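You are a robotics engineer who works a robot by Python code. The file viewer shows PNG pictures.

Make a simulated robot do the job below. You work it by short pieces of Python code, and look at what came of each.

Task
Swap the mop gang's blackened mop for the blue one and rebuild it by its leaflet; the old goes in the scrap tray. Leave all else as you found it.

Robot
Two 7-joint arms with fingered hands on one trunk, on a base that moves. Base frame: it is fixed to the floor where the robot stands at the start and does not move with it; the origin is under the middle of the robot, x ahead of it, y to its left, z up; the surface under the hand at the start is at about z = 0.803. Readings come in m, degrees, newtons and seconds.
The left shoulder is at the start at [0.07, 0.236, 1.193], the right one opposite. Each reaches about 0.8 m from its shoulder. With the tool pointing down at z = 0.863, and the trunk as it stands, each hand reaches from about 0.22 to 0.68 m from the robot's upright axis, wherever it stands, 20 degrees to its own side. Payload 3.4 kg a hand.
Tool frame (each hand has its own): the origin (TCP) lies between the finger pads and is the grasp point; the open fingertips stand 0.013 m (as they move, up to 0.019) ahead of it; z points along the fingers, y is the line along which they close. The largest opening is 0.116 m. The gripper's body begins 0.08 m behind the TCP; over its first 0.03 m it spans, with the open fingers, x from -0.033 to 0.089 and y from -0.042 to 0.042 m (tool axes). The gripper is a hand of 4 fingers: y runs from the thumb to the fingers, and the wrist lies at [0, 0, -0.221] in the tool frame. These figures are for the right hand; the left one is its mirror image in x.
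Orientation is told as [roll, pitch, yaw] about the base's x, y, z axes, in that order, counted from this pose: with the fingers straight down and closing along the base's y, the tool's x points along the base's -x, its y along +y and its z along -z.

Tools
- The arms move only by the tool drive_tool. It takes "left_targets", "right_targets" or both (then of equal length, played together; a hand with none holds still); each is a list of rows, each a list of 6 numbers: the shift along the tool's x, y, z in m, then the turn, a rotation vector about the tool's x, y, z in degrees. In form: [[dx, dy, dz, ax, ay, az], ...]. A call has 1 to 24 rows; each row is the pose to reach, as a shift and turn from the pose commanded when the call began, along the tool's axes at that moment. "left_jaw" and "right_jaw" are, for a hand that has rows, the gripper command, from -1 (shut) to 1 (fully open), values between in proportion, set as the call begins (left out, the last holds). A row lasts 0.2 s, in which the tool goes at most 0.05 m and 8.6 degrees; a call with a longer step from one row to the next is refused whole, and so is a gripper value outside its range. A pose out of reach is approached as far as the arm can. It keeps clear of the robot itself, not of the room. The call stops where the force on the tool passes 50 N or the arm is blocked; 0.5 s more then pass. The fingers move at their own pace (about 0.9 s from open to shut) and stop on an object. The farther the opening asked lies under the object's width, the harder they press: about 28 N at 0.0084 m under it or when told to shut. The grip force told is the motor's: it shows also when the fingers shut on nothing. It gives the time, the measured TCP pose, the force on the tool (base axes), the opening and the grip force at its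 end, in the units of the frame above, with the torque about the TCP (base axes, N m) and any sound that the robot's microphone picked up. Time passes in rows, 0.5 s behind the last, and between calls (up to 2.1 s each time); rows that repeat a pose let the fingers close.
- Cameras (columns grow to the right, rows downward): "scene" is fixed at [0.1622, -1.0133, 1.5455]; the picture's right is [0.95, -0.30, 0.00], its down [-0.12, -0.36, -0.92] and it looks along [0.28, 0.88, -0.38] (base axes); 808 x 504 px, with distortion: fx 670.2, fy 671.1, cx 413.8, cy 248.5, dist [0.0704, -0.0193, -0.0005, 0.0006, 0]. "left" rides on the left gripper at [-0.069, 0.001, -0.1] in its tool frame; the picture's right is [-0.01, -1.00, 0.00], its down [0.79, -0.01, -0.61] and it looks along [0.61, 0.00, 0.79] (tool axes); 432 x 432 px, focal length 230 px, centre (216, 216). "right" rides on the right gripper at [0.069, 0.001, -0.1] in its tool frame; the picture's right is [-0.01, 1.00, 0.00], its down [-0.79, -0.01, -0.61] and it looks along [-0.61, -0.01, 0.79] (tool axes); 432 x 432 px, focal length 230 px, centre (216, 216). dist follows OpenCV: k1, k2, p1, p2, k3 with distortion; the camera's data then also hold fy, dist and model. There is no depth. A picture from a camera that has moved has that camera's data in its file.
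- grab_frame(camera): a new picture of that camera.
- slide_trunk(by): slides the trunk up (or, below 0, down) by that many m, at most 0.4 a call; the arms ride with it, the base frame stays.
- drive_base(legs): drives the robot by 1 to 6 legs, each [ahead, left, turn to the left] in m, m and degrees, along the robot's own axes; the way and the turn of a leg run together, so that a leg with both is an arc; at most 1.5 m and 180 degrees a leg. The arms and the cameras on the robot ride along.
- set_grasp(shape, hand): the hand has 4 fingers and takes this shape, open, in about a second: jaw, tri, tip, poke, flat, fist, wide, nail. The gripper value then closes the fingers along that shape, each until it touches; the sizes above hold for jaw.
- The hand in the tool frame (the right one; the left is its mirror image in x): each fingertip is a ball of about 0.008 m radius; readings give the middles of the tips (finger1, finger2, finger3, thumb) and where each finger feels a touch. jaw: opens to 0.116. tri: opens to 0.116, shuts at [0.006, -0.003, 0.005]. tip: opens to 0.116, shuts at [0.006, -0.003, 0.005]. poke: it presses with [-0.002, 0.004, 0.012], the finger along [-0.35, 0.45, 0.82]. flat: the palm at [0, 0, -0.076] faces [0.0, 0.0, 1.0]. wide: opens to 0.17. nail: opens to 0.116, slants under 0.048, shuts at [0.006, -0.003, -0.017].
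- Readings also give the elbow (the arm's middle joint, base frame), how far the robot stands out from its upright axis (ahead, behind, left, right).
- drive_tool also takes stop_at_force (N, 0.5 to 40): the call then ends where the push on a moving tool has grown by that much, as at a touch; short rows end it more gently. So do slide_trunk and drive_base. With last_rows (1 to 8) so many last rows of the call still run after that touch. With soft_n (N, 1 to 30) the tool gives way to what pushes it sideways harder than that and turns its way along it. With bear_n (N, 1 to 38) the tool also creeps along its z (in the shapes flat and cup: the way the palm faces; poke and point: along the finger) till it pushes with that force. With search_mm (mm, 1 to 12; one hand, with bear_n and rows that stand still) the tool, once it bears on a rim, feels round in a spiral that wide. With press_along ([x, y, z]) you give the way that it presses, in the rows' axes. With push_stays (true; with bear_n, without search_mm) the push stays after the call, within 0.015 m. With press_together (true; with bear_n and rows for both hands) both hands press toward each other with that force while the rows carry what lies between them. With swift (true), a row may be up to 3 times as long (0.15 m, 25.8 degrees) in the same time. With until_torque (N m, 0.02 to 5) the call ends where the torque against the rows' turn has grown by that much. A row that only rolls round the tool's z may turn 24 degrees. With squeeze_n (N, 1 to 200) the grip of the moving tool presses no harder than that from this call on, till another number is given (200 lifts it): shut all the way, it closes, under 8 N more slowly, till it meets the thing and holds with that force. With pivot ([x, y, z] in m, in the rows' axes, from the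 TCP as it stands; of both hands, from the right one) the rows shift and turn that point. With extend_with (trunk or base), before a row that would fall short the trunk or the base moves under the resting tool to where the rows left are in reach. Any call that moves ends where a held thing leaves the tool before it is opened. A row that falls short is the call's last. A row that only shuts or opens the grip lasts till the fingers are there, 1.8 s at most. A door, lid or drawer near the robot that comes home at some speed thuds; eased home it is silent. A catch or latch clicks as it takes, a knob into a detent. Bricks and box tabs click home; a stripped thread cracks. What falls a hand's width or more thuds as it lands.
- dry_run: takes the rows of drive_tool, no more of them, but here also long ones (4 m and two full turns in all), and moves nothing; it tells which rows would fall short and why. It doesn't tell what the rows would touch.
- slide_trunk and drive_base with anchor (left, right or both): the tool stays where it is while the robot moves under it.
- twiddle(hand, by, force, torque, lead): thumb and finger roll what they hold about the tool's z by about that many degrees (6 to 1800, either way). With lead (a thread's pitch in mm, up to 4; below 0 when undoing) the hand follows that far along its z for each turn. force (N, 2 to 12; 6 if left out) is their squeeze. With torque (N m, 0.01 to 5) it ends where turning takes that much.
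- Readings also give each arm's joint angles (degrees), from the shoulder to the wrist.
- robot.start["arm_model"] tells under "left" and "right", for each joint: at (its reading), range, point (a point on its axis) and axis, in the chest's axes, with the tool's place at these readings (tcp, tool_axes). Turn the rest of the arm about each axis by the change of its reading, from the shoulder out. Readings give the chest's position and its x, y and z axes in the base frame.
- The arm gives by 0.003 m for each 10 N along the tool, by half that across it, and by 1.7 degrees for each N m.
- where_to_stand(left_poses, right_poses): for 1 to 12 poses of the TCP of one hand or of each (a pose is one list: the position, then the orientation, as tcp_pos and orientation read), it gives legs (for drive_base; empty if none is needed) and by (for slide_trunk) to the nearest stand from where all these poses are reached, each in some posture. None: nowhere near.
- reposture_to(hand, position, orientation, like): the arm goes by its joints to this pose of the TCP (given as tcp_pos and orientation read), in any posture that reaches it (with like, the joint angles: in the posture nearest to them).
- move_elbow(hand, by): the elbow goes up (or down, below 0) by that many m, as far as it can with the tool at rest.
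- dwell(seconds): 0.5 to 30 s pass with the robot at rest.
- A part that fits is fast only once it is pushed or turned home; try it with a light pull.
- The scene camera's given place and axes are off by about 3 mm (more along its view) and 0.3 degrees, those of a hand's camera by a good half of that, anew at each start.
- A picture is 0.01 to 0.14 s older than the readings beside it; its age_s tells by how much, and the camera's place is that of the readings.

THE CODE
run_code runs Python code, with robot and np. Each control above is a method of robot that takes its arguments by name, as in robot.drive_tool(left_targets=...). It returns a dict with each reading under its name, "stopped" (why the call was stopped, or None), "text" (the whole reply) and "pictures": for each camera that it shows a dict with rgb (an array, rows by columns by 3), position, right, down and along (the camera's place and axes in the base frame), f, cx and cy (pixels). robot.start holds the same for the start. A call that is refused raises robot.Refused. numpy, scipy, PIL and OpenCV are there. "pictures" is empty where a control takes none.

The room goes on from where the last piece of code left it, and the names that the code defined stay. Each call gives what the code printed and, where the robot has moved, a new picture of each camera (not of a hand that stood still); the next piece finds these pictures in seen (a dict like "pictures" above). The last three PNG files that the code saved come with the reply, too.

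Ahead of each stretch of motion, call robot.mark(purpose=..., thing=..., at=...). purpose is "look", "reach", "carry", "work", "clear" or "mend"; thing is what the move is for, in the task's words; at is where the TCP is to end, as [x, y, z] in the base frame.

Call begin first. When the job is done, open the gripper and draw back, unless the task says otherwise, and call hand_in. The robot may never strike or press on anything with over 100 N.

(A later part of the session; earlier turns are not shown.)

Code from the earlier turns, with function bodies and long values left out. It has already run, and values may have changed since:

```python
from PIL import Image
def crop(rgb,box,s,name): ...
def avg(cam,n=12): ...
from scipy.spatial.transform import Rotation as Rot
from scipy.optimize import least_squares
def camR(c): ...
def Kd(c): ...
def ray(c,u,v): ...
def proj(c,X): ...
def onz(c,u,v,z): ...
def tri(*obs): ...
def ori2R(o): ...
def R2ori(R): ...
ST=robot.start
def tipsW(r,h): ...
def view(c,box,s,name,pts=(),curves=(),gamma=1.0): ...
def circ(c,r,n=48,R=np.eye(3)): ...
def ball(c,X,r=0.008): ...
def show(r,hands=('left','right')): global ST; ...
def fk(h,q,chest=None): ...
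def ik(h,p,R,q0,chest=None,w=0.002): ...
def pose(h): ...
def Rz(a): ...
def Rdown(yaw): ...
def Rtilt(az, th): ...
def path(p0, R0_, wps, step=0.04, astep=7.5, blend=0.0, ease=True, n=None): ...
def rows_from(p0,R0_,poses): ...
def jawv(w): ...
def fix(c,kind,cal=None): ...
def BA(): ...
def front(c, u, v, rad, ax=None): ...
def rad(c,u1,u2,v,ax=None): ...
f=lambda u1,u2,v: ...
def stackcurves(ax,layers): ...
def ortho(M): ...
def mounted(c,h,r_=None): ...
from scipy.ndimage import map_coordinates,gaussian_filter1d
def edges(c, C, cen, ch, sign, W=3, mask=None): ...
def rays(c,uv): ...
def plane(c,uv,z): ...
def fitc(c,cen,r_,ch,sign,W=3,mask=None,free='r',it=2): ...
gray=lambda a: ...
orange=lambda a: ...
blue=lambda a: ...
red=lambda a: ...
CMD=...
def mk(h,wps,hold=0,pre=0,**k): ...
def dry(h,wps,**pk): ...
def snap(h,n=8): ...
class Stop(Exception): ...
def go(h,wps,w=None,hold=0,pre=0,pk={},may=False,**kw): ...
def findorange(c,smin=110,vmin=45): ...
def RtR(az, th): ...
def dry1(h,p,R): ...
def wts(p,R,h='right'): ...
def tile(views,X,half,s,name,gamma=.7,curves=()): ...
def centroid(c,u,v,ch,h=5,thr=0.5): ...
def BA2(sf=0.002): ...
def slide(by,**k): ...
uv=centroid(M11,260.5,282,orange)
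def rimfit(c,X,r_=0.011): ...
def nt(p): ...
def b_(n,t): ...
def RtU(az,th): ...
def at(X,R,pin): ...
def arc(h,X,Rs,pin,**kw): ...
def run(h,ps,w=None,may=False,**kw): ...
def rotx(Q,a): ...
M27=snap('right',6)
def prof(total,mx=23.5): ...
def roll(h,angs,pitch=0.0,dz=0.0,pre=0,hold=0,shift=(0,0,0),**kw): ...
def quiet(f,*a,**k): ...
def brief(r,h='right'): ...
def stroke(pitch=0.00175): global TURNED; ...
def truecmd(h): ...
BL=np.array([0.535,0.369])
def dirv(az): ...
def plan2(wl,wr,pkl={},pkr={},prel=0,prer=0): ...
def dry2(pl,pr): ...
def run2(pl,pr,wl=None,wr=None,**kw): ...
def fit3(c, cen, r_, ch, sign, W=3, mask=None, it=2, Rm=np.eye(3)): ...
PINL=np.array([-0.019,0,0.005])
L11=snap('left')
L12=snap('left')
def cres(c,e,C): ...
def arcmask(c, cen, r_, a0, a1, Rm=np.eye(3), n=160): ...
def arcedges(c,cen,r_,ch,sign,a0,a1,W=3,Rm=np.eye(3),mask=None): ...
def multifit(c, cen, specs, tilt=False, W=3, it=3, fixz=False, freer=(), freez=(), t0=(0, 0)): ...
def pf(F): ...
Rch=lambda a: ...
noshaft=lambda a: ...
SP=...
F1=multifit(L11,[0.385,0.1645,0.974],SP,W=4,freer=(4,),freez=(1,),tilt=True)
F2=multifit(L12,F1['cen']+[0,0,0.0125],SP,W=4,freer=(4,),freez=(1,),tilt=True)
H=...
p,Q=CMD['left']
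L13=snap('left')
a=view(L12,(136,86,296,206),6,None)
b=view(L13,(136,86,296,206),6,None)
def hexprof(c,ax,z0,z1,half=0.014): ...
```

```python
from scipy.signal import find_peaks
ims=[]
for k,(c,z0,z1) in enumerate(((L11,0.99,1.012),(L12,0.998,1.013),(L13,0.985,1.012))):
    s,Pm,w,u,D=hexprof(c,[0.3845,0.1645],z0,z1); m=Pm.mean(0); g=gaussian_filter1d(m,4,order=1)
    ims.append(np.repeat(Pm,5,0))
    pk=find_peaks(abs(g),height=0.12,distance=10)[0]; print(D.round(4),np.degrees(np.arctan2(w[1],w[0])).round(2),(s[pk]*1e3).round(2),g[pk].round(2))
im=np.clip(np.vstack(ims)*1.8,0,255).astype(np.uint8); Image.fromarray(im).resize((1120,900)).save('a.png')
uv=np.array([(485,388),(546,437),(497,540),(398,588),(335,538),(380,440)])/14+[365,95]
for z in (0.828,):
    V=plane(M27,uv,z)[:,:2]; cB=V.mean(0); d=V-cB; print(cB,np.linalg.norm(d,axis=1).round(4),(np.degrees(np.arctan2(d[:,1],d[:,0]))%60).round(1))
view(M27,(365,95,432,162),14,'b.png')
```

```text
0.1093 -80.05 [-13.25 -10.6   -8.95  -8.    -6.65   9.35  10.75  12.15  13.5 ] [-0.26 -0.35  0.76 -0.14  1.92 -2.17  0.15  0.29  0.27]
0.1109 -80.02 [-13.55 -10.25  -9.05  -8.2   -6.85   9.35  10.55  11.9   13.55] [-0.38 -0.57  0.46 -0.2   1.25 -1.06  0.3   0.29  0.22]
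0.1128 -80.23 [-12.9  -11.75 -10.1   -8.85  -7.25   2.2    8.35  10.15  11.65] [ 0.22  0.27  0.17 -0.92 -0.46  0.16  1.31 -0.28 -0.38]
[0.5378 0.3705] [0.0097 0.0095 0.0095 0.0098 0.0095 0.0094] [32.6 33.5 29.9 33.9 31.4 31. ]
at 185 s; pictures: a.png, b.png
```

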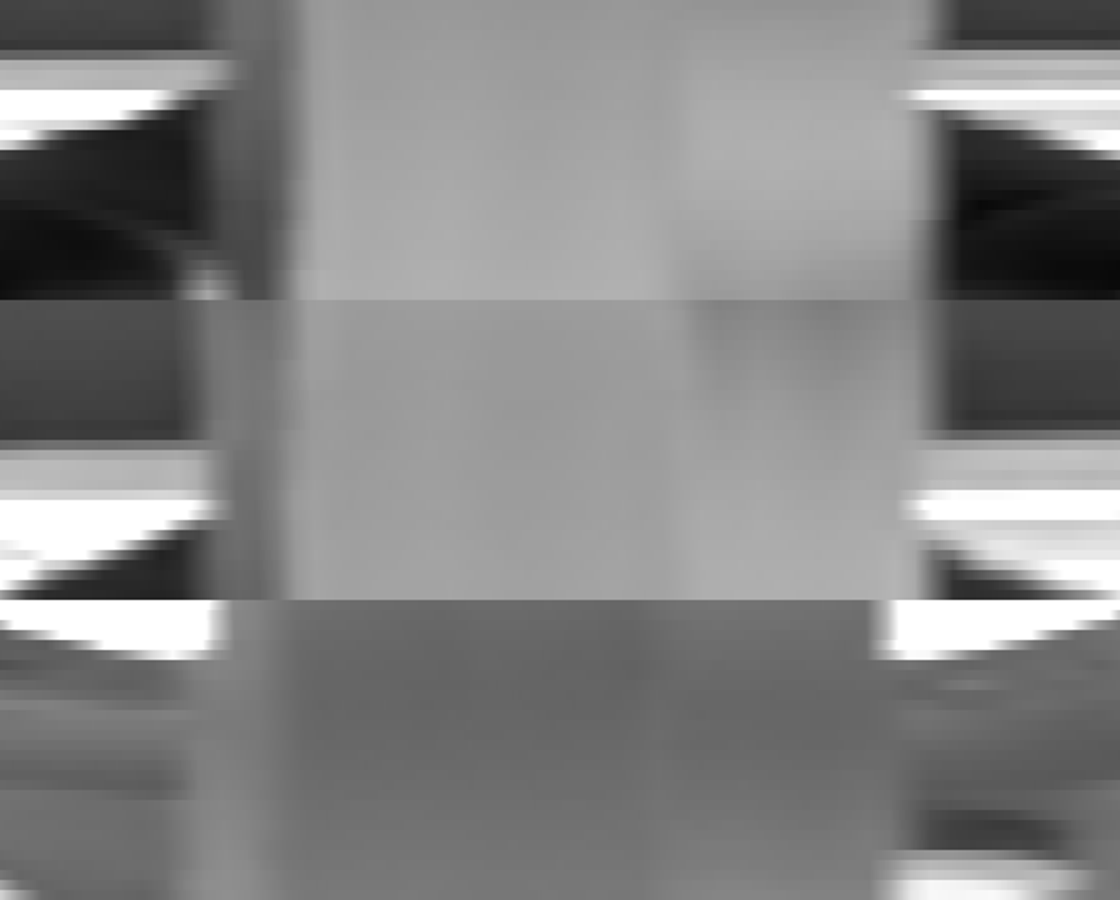

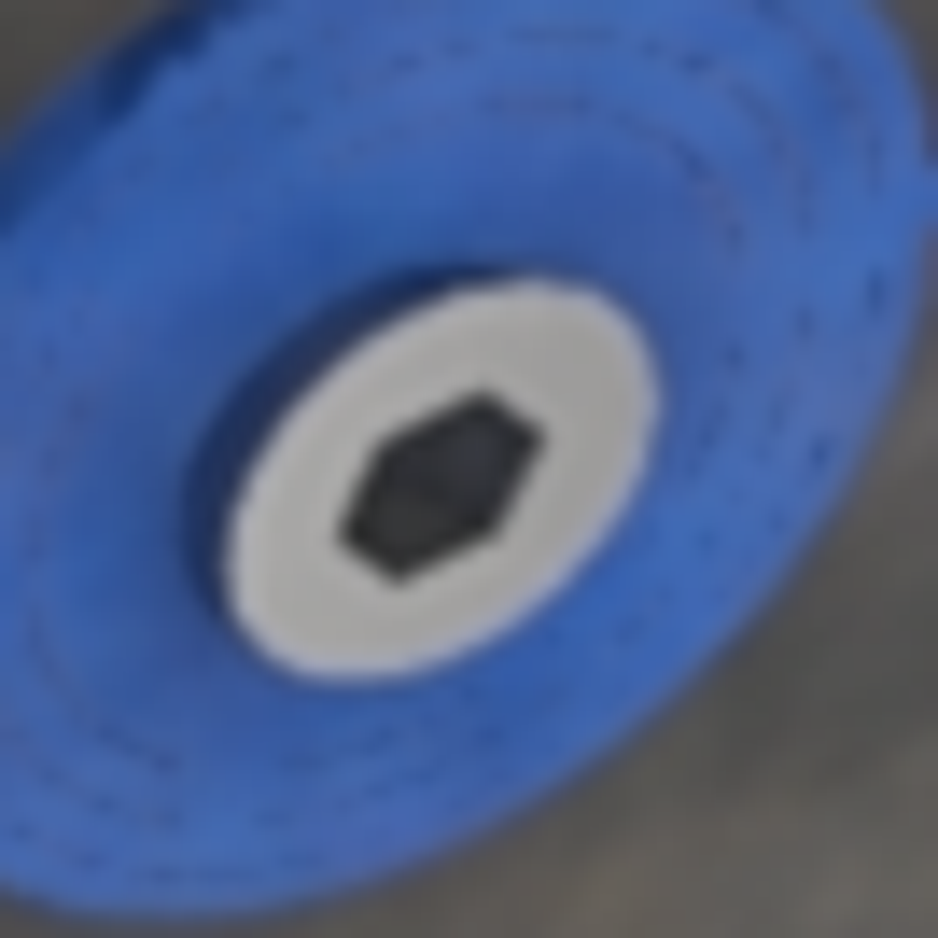

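```python
HEXS=22.7; HEXB=32.0
for az in (-50,-60,-70,-75):
    for z in (0.83,0.812):
        p,R=at([BL[0],BL[1],z],RtU(az,48),PINL); print(az,z,dry1('left',p,R)[:260].split('left fingertips')[0])
print([(j['range']) for j in robot.start['arm_model']['left']['joints']] if 'joints' in robot.start['arm_model']['left'] else robot.start['arm_model']['left'].keys())
```

```text
-50 0.83 every row is in reach

-50 0.812 every row is in reach

-60 0.83 every row is in reach

-60 0.812 every row is in reach

-70 0.83 every row is in reach

-70 0.812 every row is in reach

-75 0.83 every row is in reach

-75 0.812 every row is in reach

dict_keys(['at', 'range', 'point', 'axis', 'slides', 'tcp', 'tool_axes'])
at 185 s; pictures: scene
```

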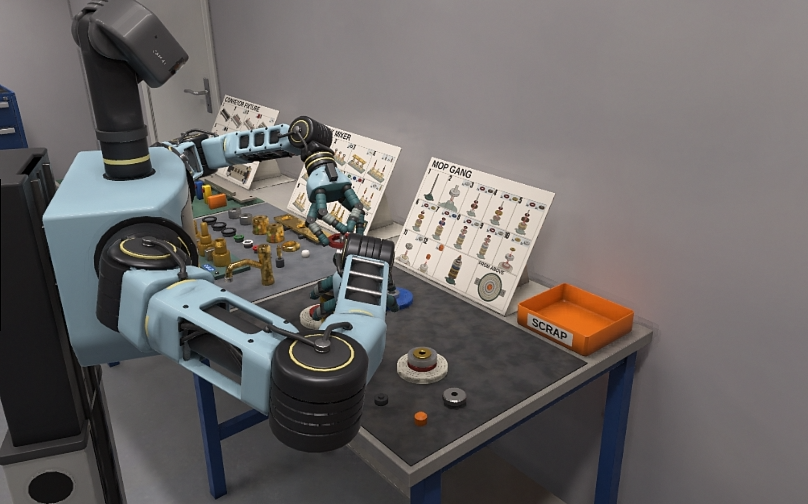

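```python
BL=np.array([0.5365,0.370]); QB=RtU(-70.7,48); RING=np.array([-0.020,0.001,0.002])
p,Q=CMD['left']
robot.mark(purpose='carry',thing='red spacer onto the blue mop',at=list(map(float,at([*BL,0.83],QB,RING)[0])))
p1=p+[0,0,0.036]; pe,_=at([*BL,0.853],QB,RING)
wps=[(p1,Q),(p1+[0.035,0.05,0.002],Q),(pe+[0,0,0.07],QB),(pe,QB)]
r=go('left',wps,pk=dict(step=0.035,blend=0.5),may=True)
L14=snap('left')
view(L14,(66,0,366,230),4,'a.png')
```

```text
14 rows
t 189.0 stopped: None
left {'tcp_pos': [0.5421, 0.36, 0.8689], 'orientation': [-0.2, 47.8, 109.1], 'force': [0.8, 0.4, -0.3], 'ft_torque': [-0.04, 0.05, 0.03], 'width': 0.0352, 'gripper_force': 2.8, 'shape': 'jaw', 'fingertips': [[-0.0184, 0.0347, 0.0038], [0.0189, 0.007, 0.0038], [0.0182, -0.006, 0.0041], [-0.0189, -0.0351, 0.0043]], 'touch': [[-0.019, 0.0285, 0.0037], None, None, [-0.0188, -0.0286, 0.0039]], 'joint angles': [36.0, 53.8, -32.2, 59.6, -71.3, 77.2, 2.6], 'elbow': [0.1901, 0.4489, 1.0666]}
{"left joints allow a turn about the tool's z of": [170.0, -170.0], 'trunk travel left (down, up)': [-0.701, 0.239], 'robot x, y, heading': [0.0002, -0.0021, 0.0], 'chest position': [0.004, 0.0009, 1.1938]}
  off command, mm [ 0.7  0.9 -0.3]
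left noise 3.28788368576338
at 189 s; pictures: scene, left, a.png
```

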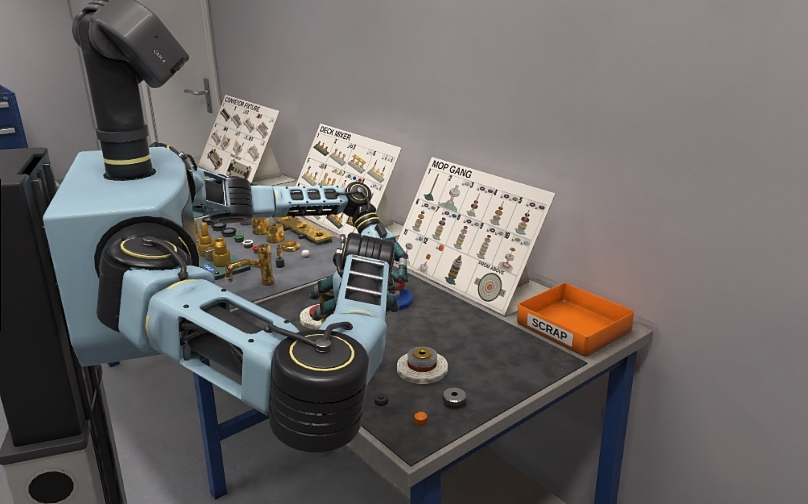

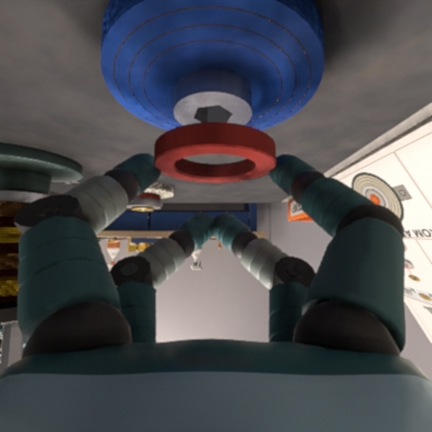

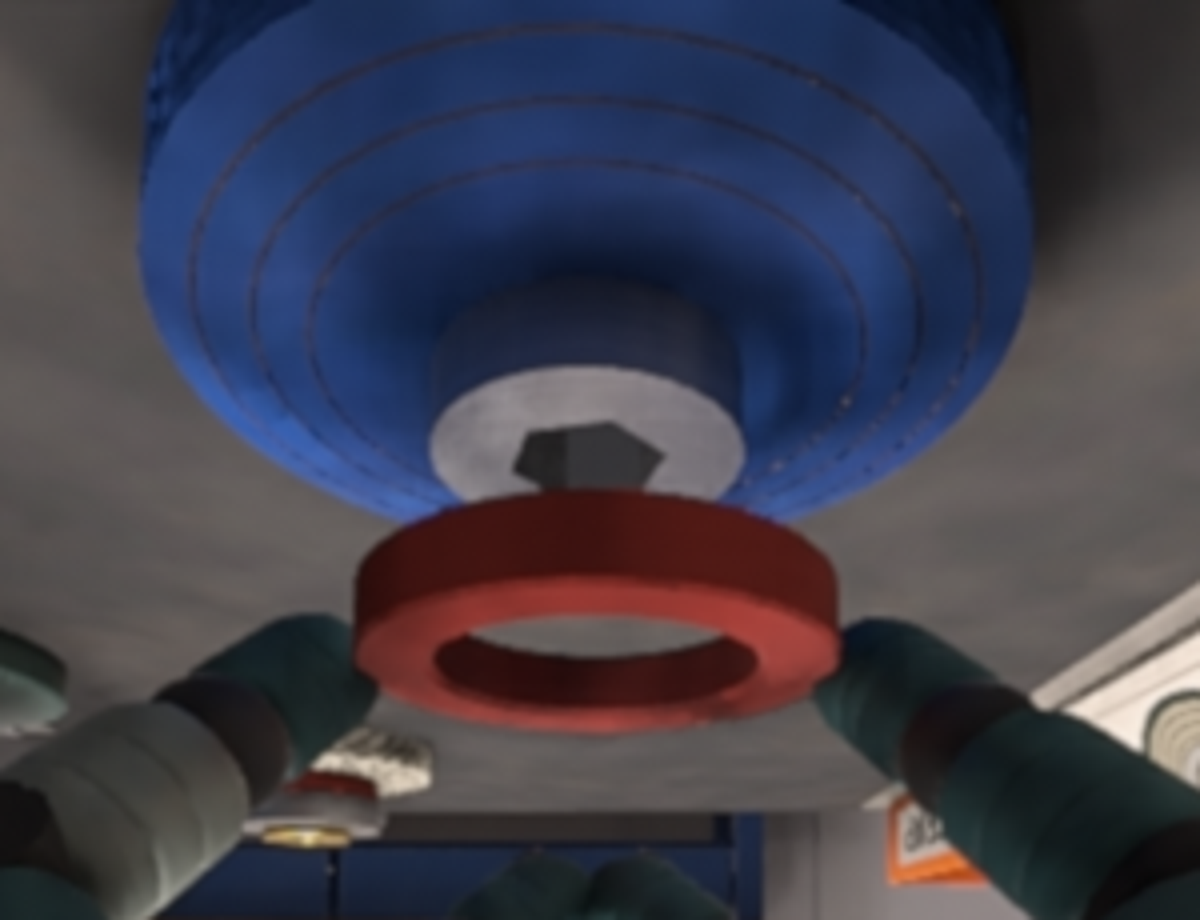

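```python
def redn(a): return 100*(a[...,0]-a[...,1])/(a.sum(2)+30)
def ringfit(c,X,tilt=True,t0=(0,0),mask=None,fr=True):
    SP=[[0.0285,0,Rch,-1,0,70,mask],[0.0285,-RT,red,-1,0,80,mask],[0.0285,0,red,-1,120,180,mask],[RI,0,Rch,1,0,180,mask]]
    return multifit(c,X,SP,W=3,freer=(3,) if fr else (),freez=(1,) if fr else (),tilt=tilt,t0=t0)
RT=0.0083; RI=0.0191
p,Q=L14['tcp']
F=ringfit(L14,p+Q@RING); pf(F); print('ring in tool',(Q.T@(F['cen']-p)).round(4))
F0=ringfit(L14,p+Q@RING,tilt=False); pf(F0)
above=lambda a:a[1]<121
HB=[[0.0186,0,Rch,-1,0,120,above]]
H=multifit(L14,[*BL,0.828],HB,W=5); pf(H)
MB=[[0.0506,0,blue,-1,70,150,lambda a:a[1]<125]]
Mf=multifit(L14,[*BL,0.8195],MB,W=6); pf(Mf)
view(L14,(86,0,346,200),6,'a.png',curves=F['curves']+H['curves']+Mf['curves'])
```

```text
{'cen': array([0.538 , 0.3697, 0.8524]), 'tilt': array([-1.069 , -0.2079]), 'r': array([0.0285, 0.0285, 0.0285, 0.019 ]), 'dz': array([ 0.    , -0.0083,  0.    ,  0.    ]), 'n': [62, 71, 54, 160], 'med': 0.44}
ring in tool [-0.0193  0.0007  0.0033]
{'cen': array([0.5379, 0.37  , 0.8523]), 'tilt': array([0., 0.]), 'r': array([0.0285, 0.0285, 0.0285, 0.019 ]), 'dz': array([ 0.    , -0.0084,  0.    ,  0.    ]), 'n': [62, 71, 54, 160], 'med': 0.59}
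{'cen': array([0.5355, 0.3731, 0.8277]), 'tilt': array([0., 0.]), 'r': array([0.0186]), 'dz': array([0]), 'n': [94], 'med': 0.1}
{'cen': array([0.5372, 0.3688, 0.8144]), 'tilt': array([0., 0.]), 'r': array([0.0506]), 'dz': array([0]), 'n': [52], 'med': 0.11}
at 189 s; pictures: a.png
```

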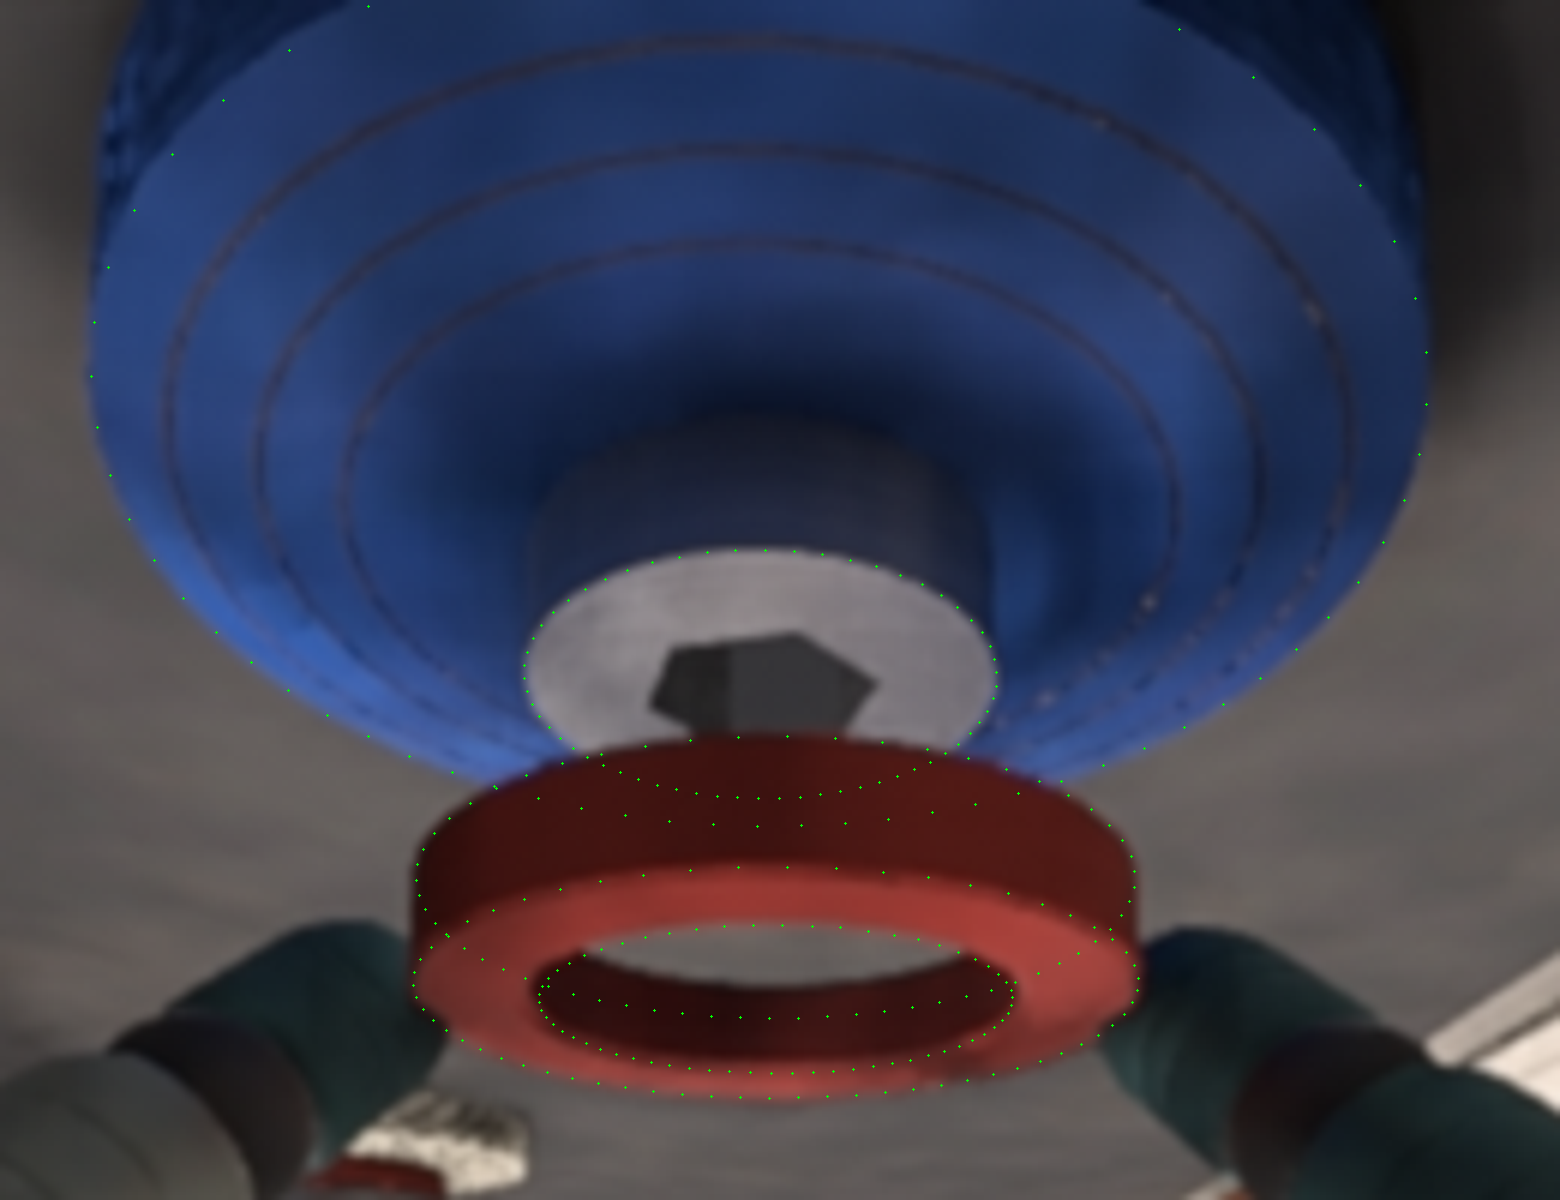

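```python
Bch=lambda a:a[...,2]
def relcam(c,X,az):
    d=X-c['position']; w=dirv(az)[:2] if len(dirv(az))>2 else dirv(az); return np.array([d[:2]@w,d[:2]@[-w[1],w[0]],d[2]])*1000
for tilt in (False,True):
    H11=multifit(L11,[0.3848,0.1641,0.975],[[0.0186,0,Bch,-1,0,150,noshaft]],W=3,tilt=tilt); print('L11 hub',relcam(L11,H11['cen'],-79.8).round(2),H11['tilt'].round(2),H11['med'])
    H14=multifit(L14,H['cen'],HB,W=3,tilt=tilt); print('L14 hub',relcam(L14,H14['cen'],-70.9).round(2),H14['tilt'].round(2),H14['med'])
for nm,c,az in (('L11',L11,-79.8),('L12',L12,-79.8),('L13',L13,-79.8),('L14',L14,-70.9)):
    p,Q=c['tcp']
    G=multifit(c,p+Q@RING,[[0.0285,0,Rch,-1,0,80,None]],W=3,tilt=False)
    G2=multifit(c,p+Q@RING,[[0.0191,0,red,1,0,180,noshaft if nm!='L14' else None]],W=3,tilt=True)
    G3=multifit(c,p+Q@RING,[[0.0285,0,red,-1,80,180,noshaft if nm!='L14' else None],[0.0285,0,Rch,-1,0,80,None]],W=3,tilt=True)
    print(nm,'outer near',relcam(c,G['cen'],az).round(2),G['med'],'inner',relcam(c,G2['cen'],az).round(2),G2['tilt'].round(1),G2['med'],'outer',relcam(c,G3['cen'],az).round(2),G3['tilt'].round(1),G3['med'])
a=view(L11,(146,116,286,196),10,None); b=view(L14,(146,116,286,196),10,None)
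Image.fromarray(np.vstack([a,b])).save('a.png')
```

```text
L11 hub [107.74  -0.25 -30.54] [0. 0.] 0.2
L14 hub [105.88  -0.75 -57.21] [0. 0.] 0.1
L11 hub [108.22  -0.25 -30.6 ] [-0.52 -0.34] 0.1
L14 hub [105.93  -0.72 -57.16] [-0.18 -0.45] 0.09
L11 outer near [109.91  -0.66 -32.52] 0.1 inner [107.08  -0.35 -30.65] [-1.  -0.6] 0.13 outer [110.1   -0.66 -32.05] [-1.1 -0.4] 0.2
L12 outer near [111.09  -1.46 -33.34] 0.2 inner [108.23  -1.29 -32.28] [1.1 0.5] 0.2 outer [110.32  -1.48 -32.44] [-1.2 -0.3] 0.19
L13 outer near [110.46  -1.54 -32.99] 0.28 inner [108.38  -1.25 -32.42] [1.2 0.5] 0.2 outer [110.24  -1.54 -32.31] [-1.2 -0.4] 0.19
L14 outer near [110.36   0.71 -33.36] 0.38 inner [106.48  -0.04 -31.79] [-0.1  0.9] 0.24 outer [109.93   0.6  -32.61] [-1.2 -0.4] 0.2
at 189 s; pictures: a.png
```

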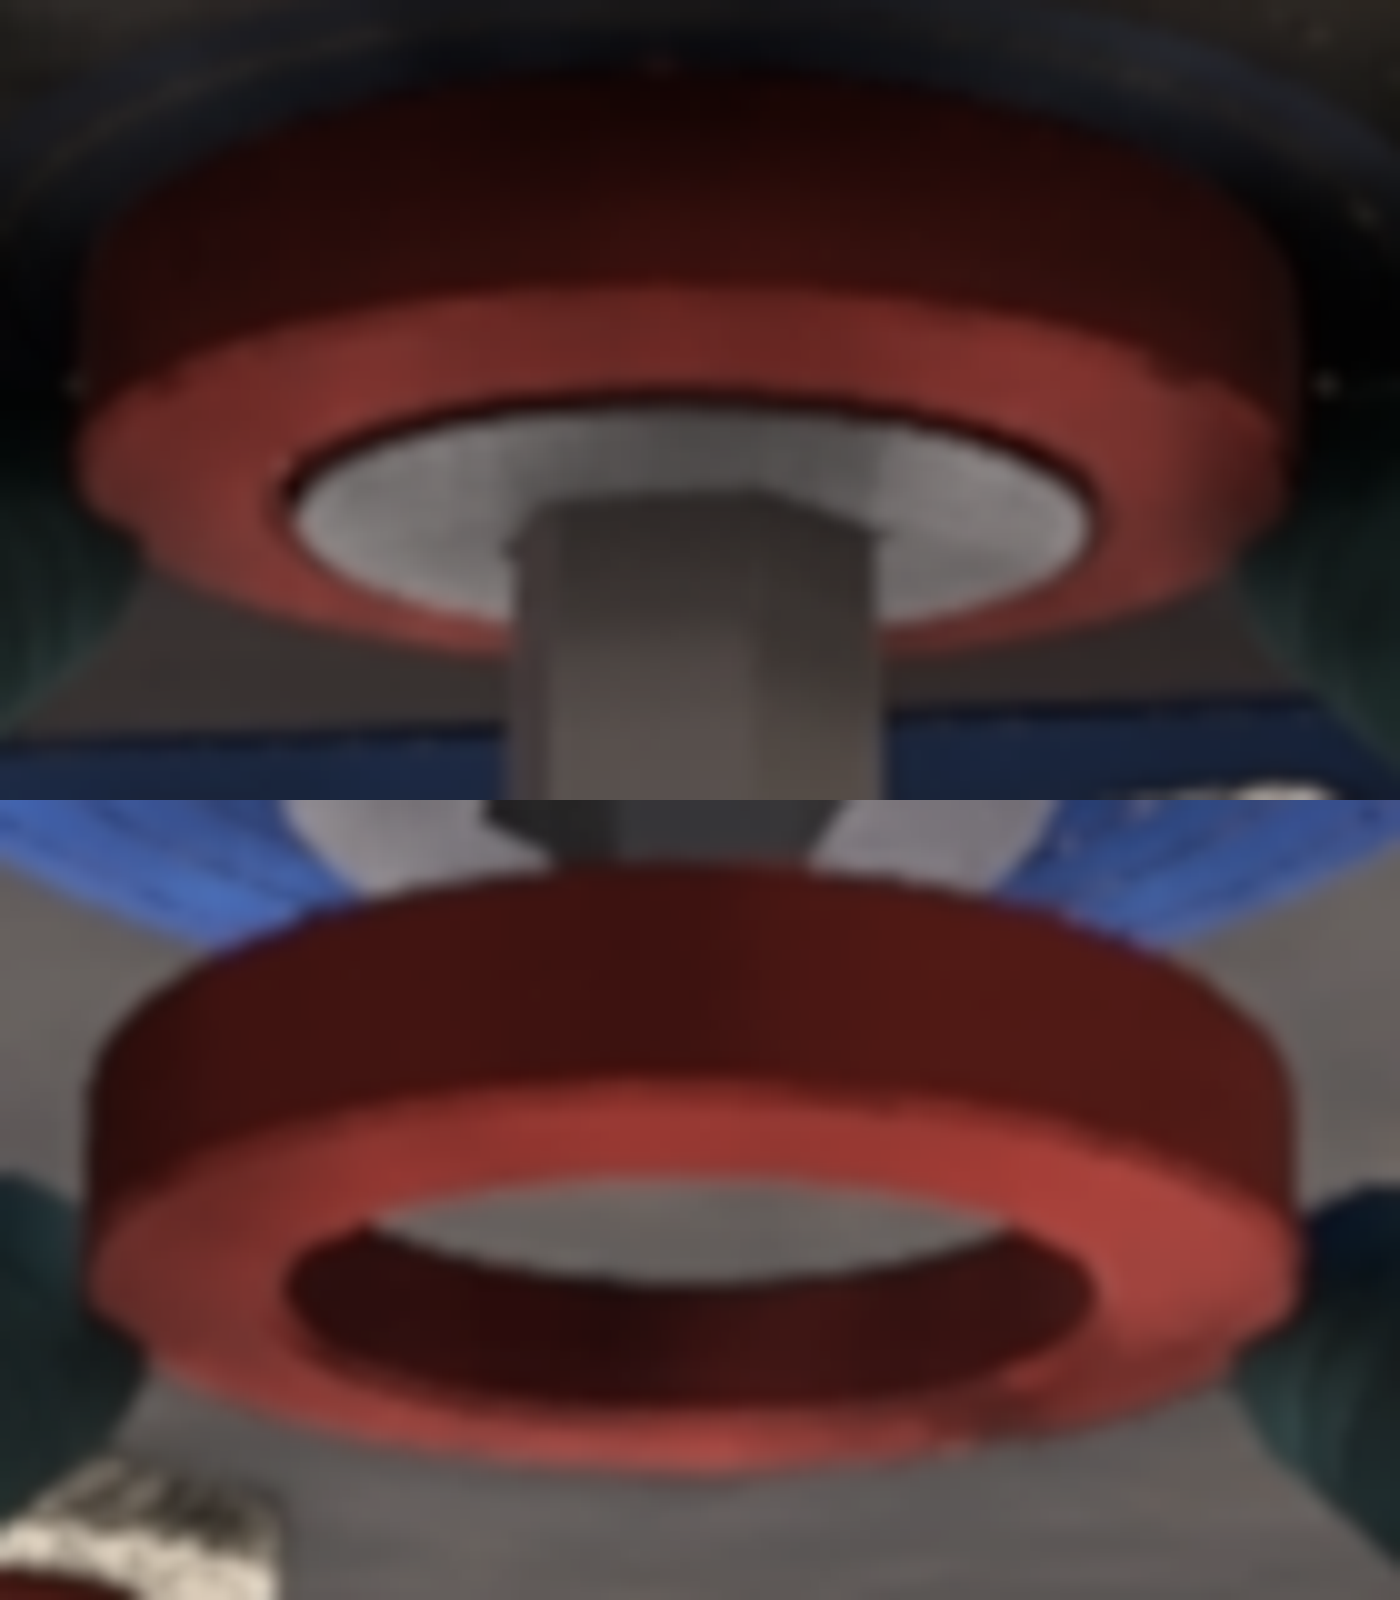

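```python
def tangents(c,ax,z0,z1,r_,ch,W=0.004):
    # silhouette half-angles of an upright cylinder
    out=[]
    for sg in(-1,1):
        w=np.array(ax)-c['position'][:2]; D=np.linalg.norm(w); a0=np.arctan2(w[1],w[0]); ha=np.arcsin(r_/D); L=np.sqrt(D*D-r_*r_)
        an=a0+sg*(ha+np.linspace(-W,W,161)/L); I=ch(c['rgb'].astype(float)); m=0
        for z in np.linspace(z0,z1,15):
            X=np.c_[c['position'][0]+L*np.cos(an),c['position'][1]+L*np.sin(an),np.full(len(an),z)]; q=proj(c,X); m=m+map_coordinates(I,[q[:,1]-.5,q[:,0]-.5],order=1)
        g=abs(gaussian_filter1d(m,5,order=1,mode='nearest')); out.append(an[np.argmax(g)])
    ha=(out[1]-out[0])/2; a=(out[0]+out[1])/2; D=r_/np.sin(ha)
    return c['position'][:2]+D*np.array([np.cos(a),np.sin(a)]),D
for nm,c,ax,z0,z1,az,ch in (('L11 black',L11,[0.3845,0.1645],0.954,0.962,-79.8,gray),('L11 yellow',L11,[0.3845,0.1645],0.932,0.938,-79.8,orange),('L14 blue',L14,BL,0.806,0.815,-70.9,gray),('L14 blue',L14,BL,0.806,0.815,-70.9,Rch)):
    X,D=tangents(c,ax,z0,z1,0.0506,ch); print(nm,X.round(4),relcam(c,np.r_[X,0],az)[:2].round(2))
X,D=tangents(L14,[0.538,0.3697],0.8455,0.8505,0.0285,Bch,0.003); print('ring',X.round(4),relcam(L14,np.r_[X,0],-70.9)[:2].round(2))
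a=view(L11,(86,0,346,200),4,None,curves=stackcurves([0.3845,0.1645],[(0.9655,0.0506),(0.9525,0.0506)]),gamma=0.6); b=view(L14,(86,0,346,200),4,None)
Image.fromarray(np.hstack([a,b])).save('a.png')
```

```text
L11 black [0.3856 0.1605] [113.38  -0.05]
L11 yellow [0.3856 0.1606] [113.26  -0.11]
L14 blue [0.5377 0.3682] [111.19  -0.34]
L14 blue [0.5371 0.3698] [109.53  -0.34]
ring [0.5377 0.3704] [109.13   0.43]
at 189 s; pictures: none, as the robot has not moved
```

```python
wB=np.array([np.cos(np.radians(-70.9)),np.sin(np.radians(-70.9)),0]); uB=np.array([-wB[1],wB[0],0])
p,Q=CMD['left']; d=-0.0023*wB-0.0012*uB
r=run('left',[(p+d*0.7+[0,0,-0.009],Q),(p+d+[0,0,-0.015],Q),(p+d+[0,0,-0.015],Q)],may=True)
L15=snap('left')
view(L15,(86,0,346,200),6,'a.png')
```

```text
3 rows
t 190.3 stopped: None
left {'tcp_pos': [0.5407, 0.3617, 0.8548], 'orientation': [-0.2, 47.8, 109.1], 'force': [0.0, -0.1, -0.6], 'ft_torque': [-0.04, -0.02, 0.01], 'width': 0.0352, 'gripper_force': 2.5, 'shape': 'jaw', 'fingertips': [[-0.018, 0.0353, 0.0047], [0.0189, 0.007, 0.0038], [0.0182, -0.006, 0.0041], [-0.0189, -0.0351, 0.0043]], 'touch': [[-0.0195, 0.0299, 0.0038], None, None, [-0.0191, -0.0293, 0.0038]], 'joint angles': [36.1, 52.4, -32.6, 56.6, -71.5, 77.0, 0.2], 'elbow': [0.194, 0.4422, 1.0631]}
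{"left joints allow a turn about the tool's z of": [170.0, -170.0], 'trunk travel left (down, up)': [-0.701, 0.239], 'robot x, y, heading': [0.0002, -0.0021, 0.0], 'chest position': [0.004, 0.0009, 1.1938]}
  off command, mm [1.2 0.8 0.6]
left noise 3.4623146103131592
at 190 s; pictures: scene, left, a.png
```

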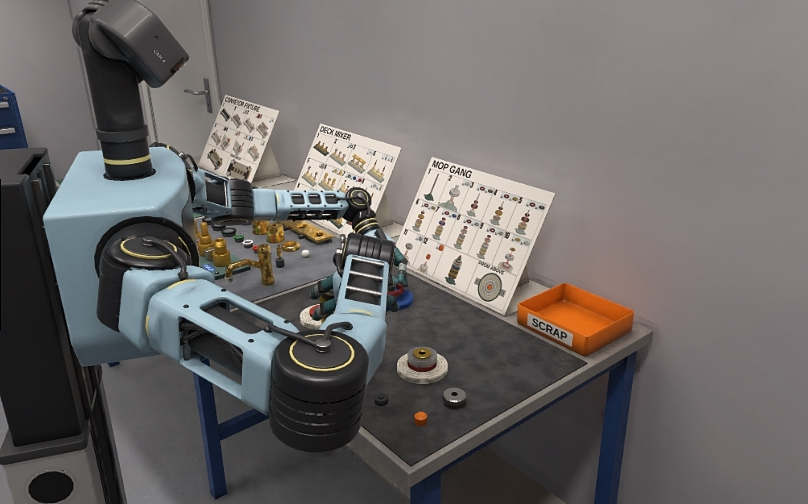

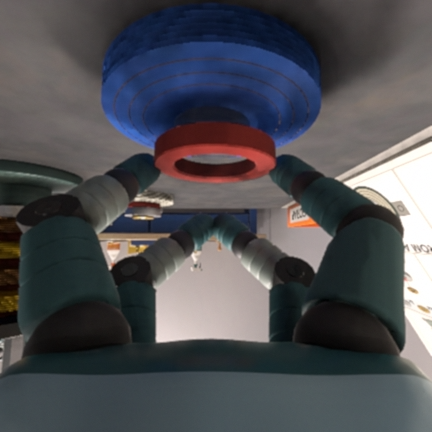

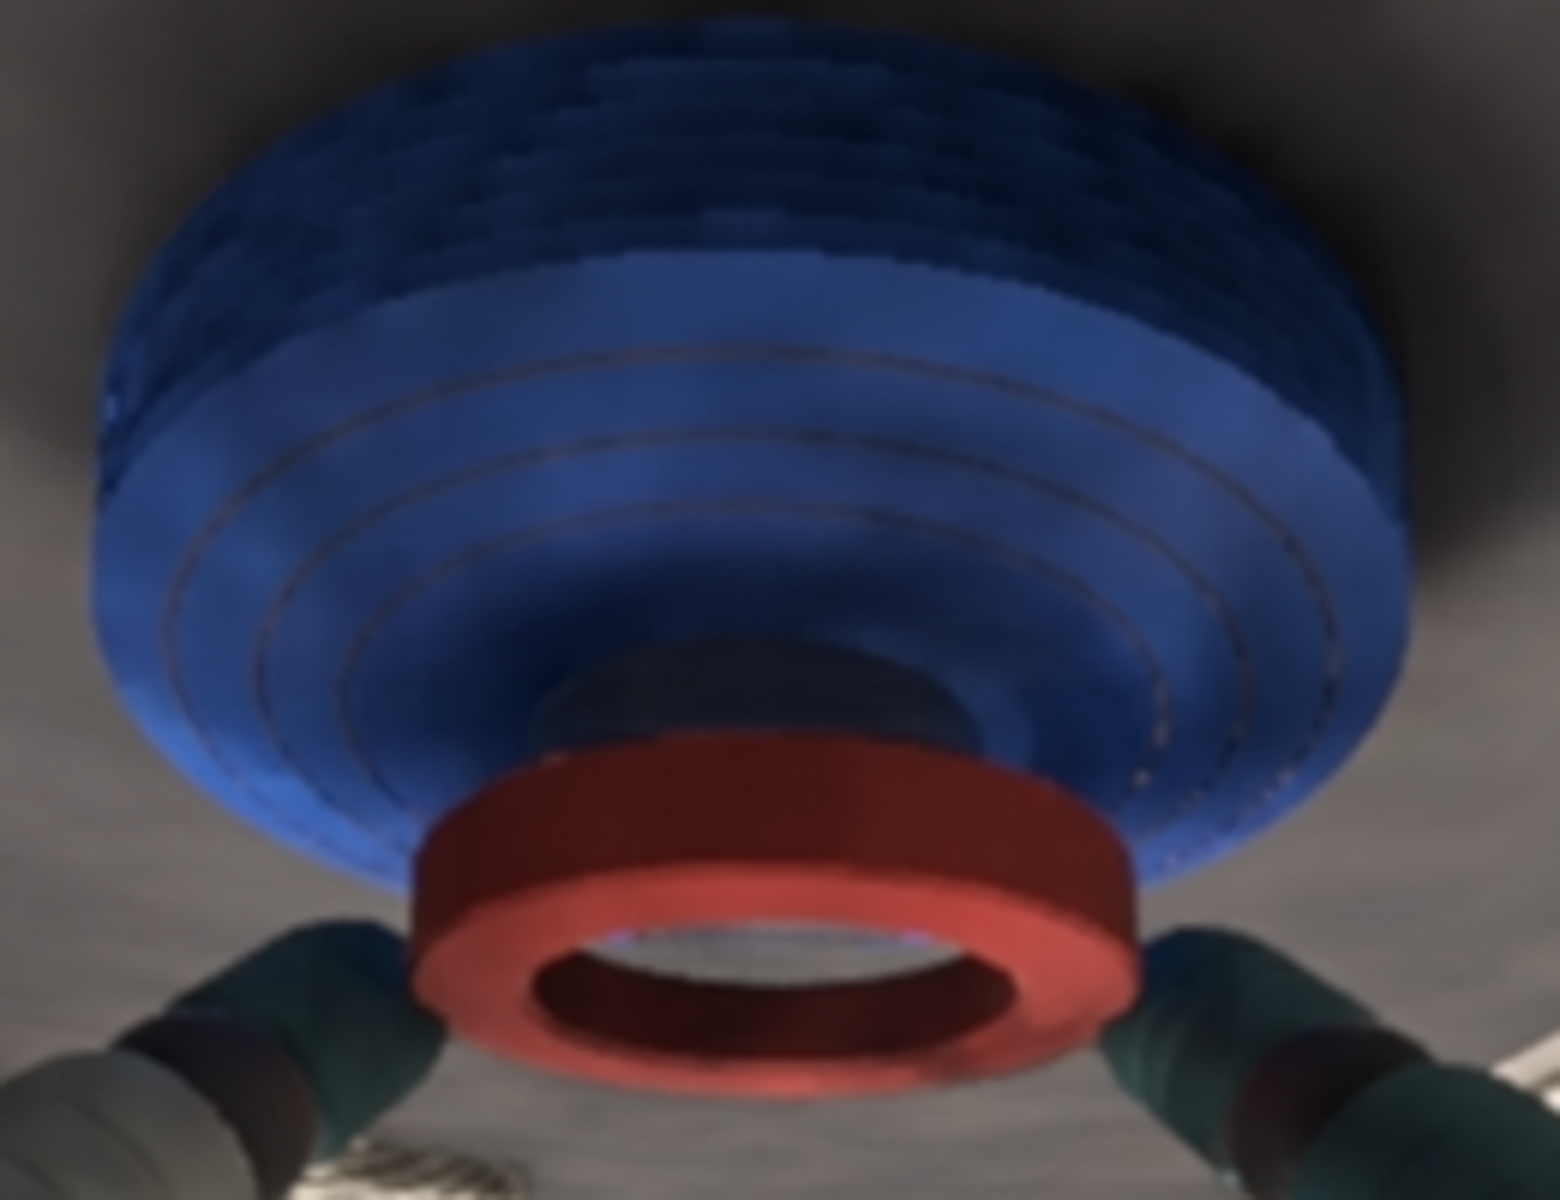

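```python
def ridge(c,C,cen,ch,W=3,mask=None):
    I=ch(c['rgb'].astype(float)); p=proj(c,C); t=np.roll(p,-1,0)-np.roll(p,1,0); n=np.c_[t[:,1],-t[:,0]]; n/=np.linalg.norm(n,axis=1)[:,None]; s=np.arange(-W,W+.01,.1); out=[]
    for a,b in zip(p,n):
        if mask is not None and not mask(a): continue
        q=a+s[:,None]*b
        if q.min()<2: continue
        g=gaussian_filter1d(map_coordinates(I,[q[:,1]-.5,q[:,0]-.5],order=1),6,order=2,mode='nearest'); k=np.argmax(g)
        if 2<k<len(s)-3: out.append(q[k])
    return np.array(out)
def stitchfit(c,cen,rs,freer=False,W=4,a1=110,fixz=False):
    cen=np.array(cen,float); rs=np.array(rs,float); tl=np.zeros(2)
    for it in range(4):
        Rm=Rot.from_rotvec([*tl,0]).as_matrix(); E=[]
        for r_ in rs:
            C,m=arcmask(c,cen,r_,0,a1,Rm); ok={tuple(q) for q in proj(c,C)[m]}; E.append(ridge(c,C,cen,Bch,W,lambda a:tuple(a) in ok))
        def un(d):
            rr=rs.copy()
            if freer: rr[:-1]+=d[5:]*1e-3
            return cen+d[:3]*1e-3,tl+d[3:5]*1e-2,rr
        def f(d):
            cc,t,rr=un(d); Rm=Rot.from_rotvec([*t,0]).as_matrix(); return np.concatenate([cres(c,e,circ(cc,r_,360,Rm)) for e,r_ in zip(E,rr)])
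        s=least_squares(f,np.zeros(5+(len(rs)-1)*freer),loss='cauchy',f_scale=0.3); cen,tl,rs=un(s.x); W=2.5
    return cen,np.degrees(tl),rs,round(float(np.median(abs(s.fun))),2)
z=0.8165; ctr=np.array([0.5362,0.3712])
P=plane(L14,np.array([[755,243],[755,149],[755,41]])/6+[86,0],z); rs0=np.linalg.norm(P[:,:2]-ctr,axis=1); print(rs0)
S14=stitchfit(L14,[*ctr,z],rs0,True); print(S14,relcam(L14,S14[0],-70.9))
k=107.8/relcam(L14,S14[0],-70.9)[0]; RS=S14[2]*k; cen14=L14['position']+(S14[0]-L14['position'])*k
S14=stitchfit(L14,cen14,RS); print(S14,relcam(L14,S14[0],-70.9))
S15=stitchfit(L15,cen14,RS); print(S15,relcam(L15,S15[0],-70.9))
def ringnow(c,az):
    p,Q=c['tcp']; G3=multifit(c,p+Q@RING,[[0.0285,0,red,-1,80,180,None],[0.0285,0,Rch,-1,0,80,None]],W=3,tilt=True)
    X,D=tangents(c,G3['cen'][:2],G3['cen'][2]-0.0065,G3['cen'][2]-0.002,0.0285,Bch,0.003)
    print('ring',relcam(c,G3['cen'],az).round(2),G3['tilt'].round(1),'tangents',relcam(c,np.r_[X,0],az)[:2].round(2)); return G3
ringnow(L14,-70.9); ringnow(L15,-70.9)
```

```text
[0.0324 0.0384 0.0443]
(array([0.5361, 0.3717, 0.817 ]), array([ 0.1464, -0.2785]), array([0.0325, 0.0384, 0.0443]), 0.1) [107.371   -0.7007 -67.9213]
(array([0.5362, 0.3713, 0.8168]), array([ 0.1495, -0.2742]), array([0.0326, 0.0386, 0.0445]), 0.1) [107.8013  -0.7018 -68.1964]
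(array([0.5353, 0.3705, 0.817 ]), array([ 0.168 , -0.2955]), array([0.0326, 0.0386, 0.0445]), 0.1) [110.369   -1.132  -53.8216]
ring [109.93   0.6  -32.61] [-1.2 -0.4] tangents [109.14   0.42]
ring [109.87   0.54 -32.71] [-1.1 -0.6] tangents [109.3    0.42]
at 190 s; pictures: none, as the robot has not moved
```

```python
def spacercheck(cen):
    c=snap('left'); S=stitchfit(c,cen,RS); G=ringnow(c,-70.9); d=relcam(c,S[0],-70.9)-relcam(c,G['cen'],-70.9); print('mop top minus ring top (ahead, aside, up)',d.round(2),S[3]); return c,S,G
p,Q=CMD['left']; d=0.0004*wB-0.0016*uB
r=run('left',[(p+d+[0,0,-0.0012],Q)]*2,may=True)
L16,S16,G16=spacercheck(S15[0])
```

```text
2 rows
t 191.3 stopped: None
left {'tcp_pos': [0.54, 0.362, 0.854], 'orientation': [-0.2, 47.8, 109.1], 'force': [-0.3, -0.4, -0.6], 'ft_torque': [-0.01, 0.0, -0.01], 'width': 0.0352, 'gripper_force': 2.5, 'shape': 'jaw', 'fingertips': [[-0.018, 0.0353, 0.0047], [0.0189, 0.007, 0.0038], [0.0182, -0.006, 0.0041], [-0.0189, -0.0351, 0.0043]], 'touch': [[-0.0195, 0.0289, 0.0038], None, None, [-0.0188, -0.029, 0.0037]], 'joint angles': [35.6, 52.6, -32.5, 57.2, -71.3, 76.7, 0.3], 'elbow': [0.1913, 0.4422, 1.0663]}
{"left joints allow a turn about the tool's z of": [170.0, -170.0], 'trunk travel left (down, up)': [-0.701, 0.239], 'robot x, y, heading': [0.0002, -0.0021, 0.0], 'chest position': [0.004, 0.0009, 1.1938]}
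  off command, mm [1.9 2.  1. ]
left noise 3.7210859746816967
ring [109.69   0.51 -32.63] [-1.1 -0.6] tangents [109.18   0.45]
mop top minus ring top (ahead, aside, up) [  0.49  -0.17 -20.25] 0.1
at 191 s; pictures: scene
```

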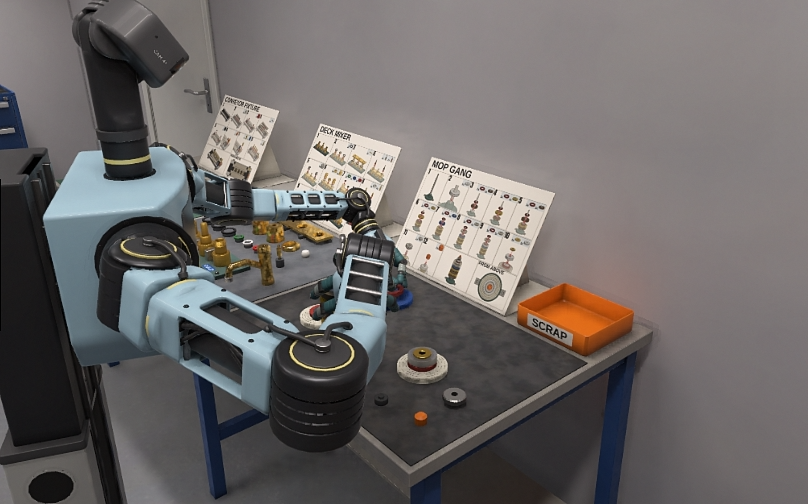

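```python
p,Q=CMD['left']; d=0.0004*wB-0.0004*uB
r=run('left',[(p+d+[0,0,-z],Q) for z in (0.0015,0.003,0.005,0.008,0.011)],may=True,stop_at_force=2)
L17,S17,G17=spacercheck(S16[0])
view(L17,(86,0,346,200),5,'a.png')
```

```text
5 rows
t 193.0 stopped: None
left {'tcp_pos': [0.5402, 0.3601, 0.844], 'orientation': [-0.2, 47.8, 109.1], 'force': [0.4, 0.3, 1.1], 'ft_torque': [0.02, -0.02, 0.01], 'width': 0.035, 'gripper_force': 3.2, 'shape': 'jaw', 'fingertips': [[-0.018, 0.0353, 0.0047], [0.0189, 0.007, 0.0038], [0.0182, -0.006, 0.0041], [-0.0189, -0.0351, 0.0043]], 'touch': [[-0.0205, 0.0302, 0.0044], None, None, [-0.0194, -0.0297, 0.0048]], 'joint angles': [35.5, 51.4, -32.9, 55.4, -71.6, 76.2, -1.1], 'elbow': [0.1966, 0.44, 1.0605]}
{"left joints allow a turn about the tool's z of": [170.0, -170.0], 'trunk travel left (down, up)': [-0.701, 0.239], 'robot x, y, heading': [0.0002, -0.0021, 0.0], 'chest position': [0.0038, 0.0008, 1.1938]}
  off command, mm [2.3 0.6 2. ]
left noise 2.9556212216028217
ring [109.25   0.54 -32.51] [-0.1 -0.3] tangents [114.22  -0.7 ]
mop top minus ring top (ahead, aside, up) [-0.69  0.39 -9.45] 0.1
at 193 s; pictures: scene, left, a.png
```

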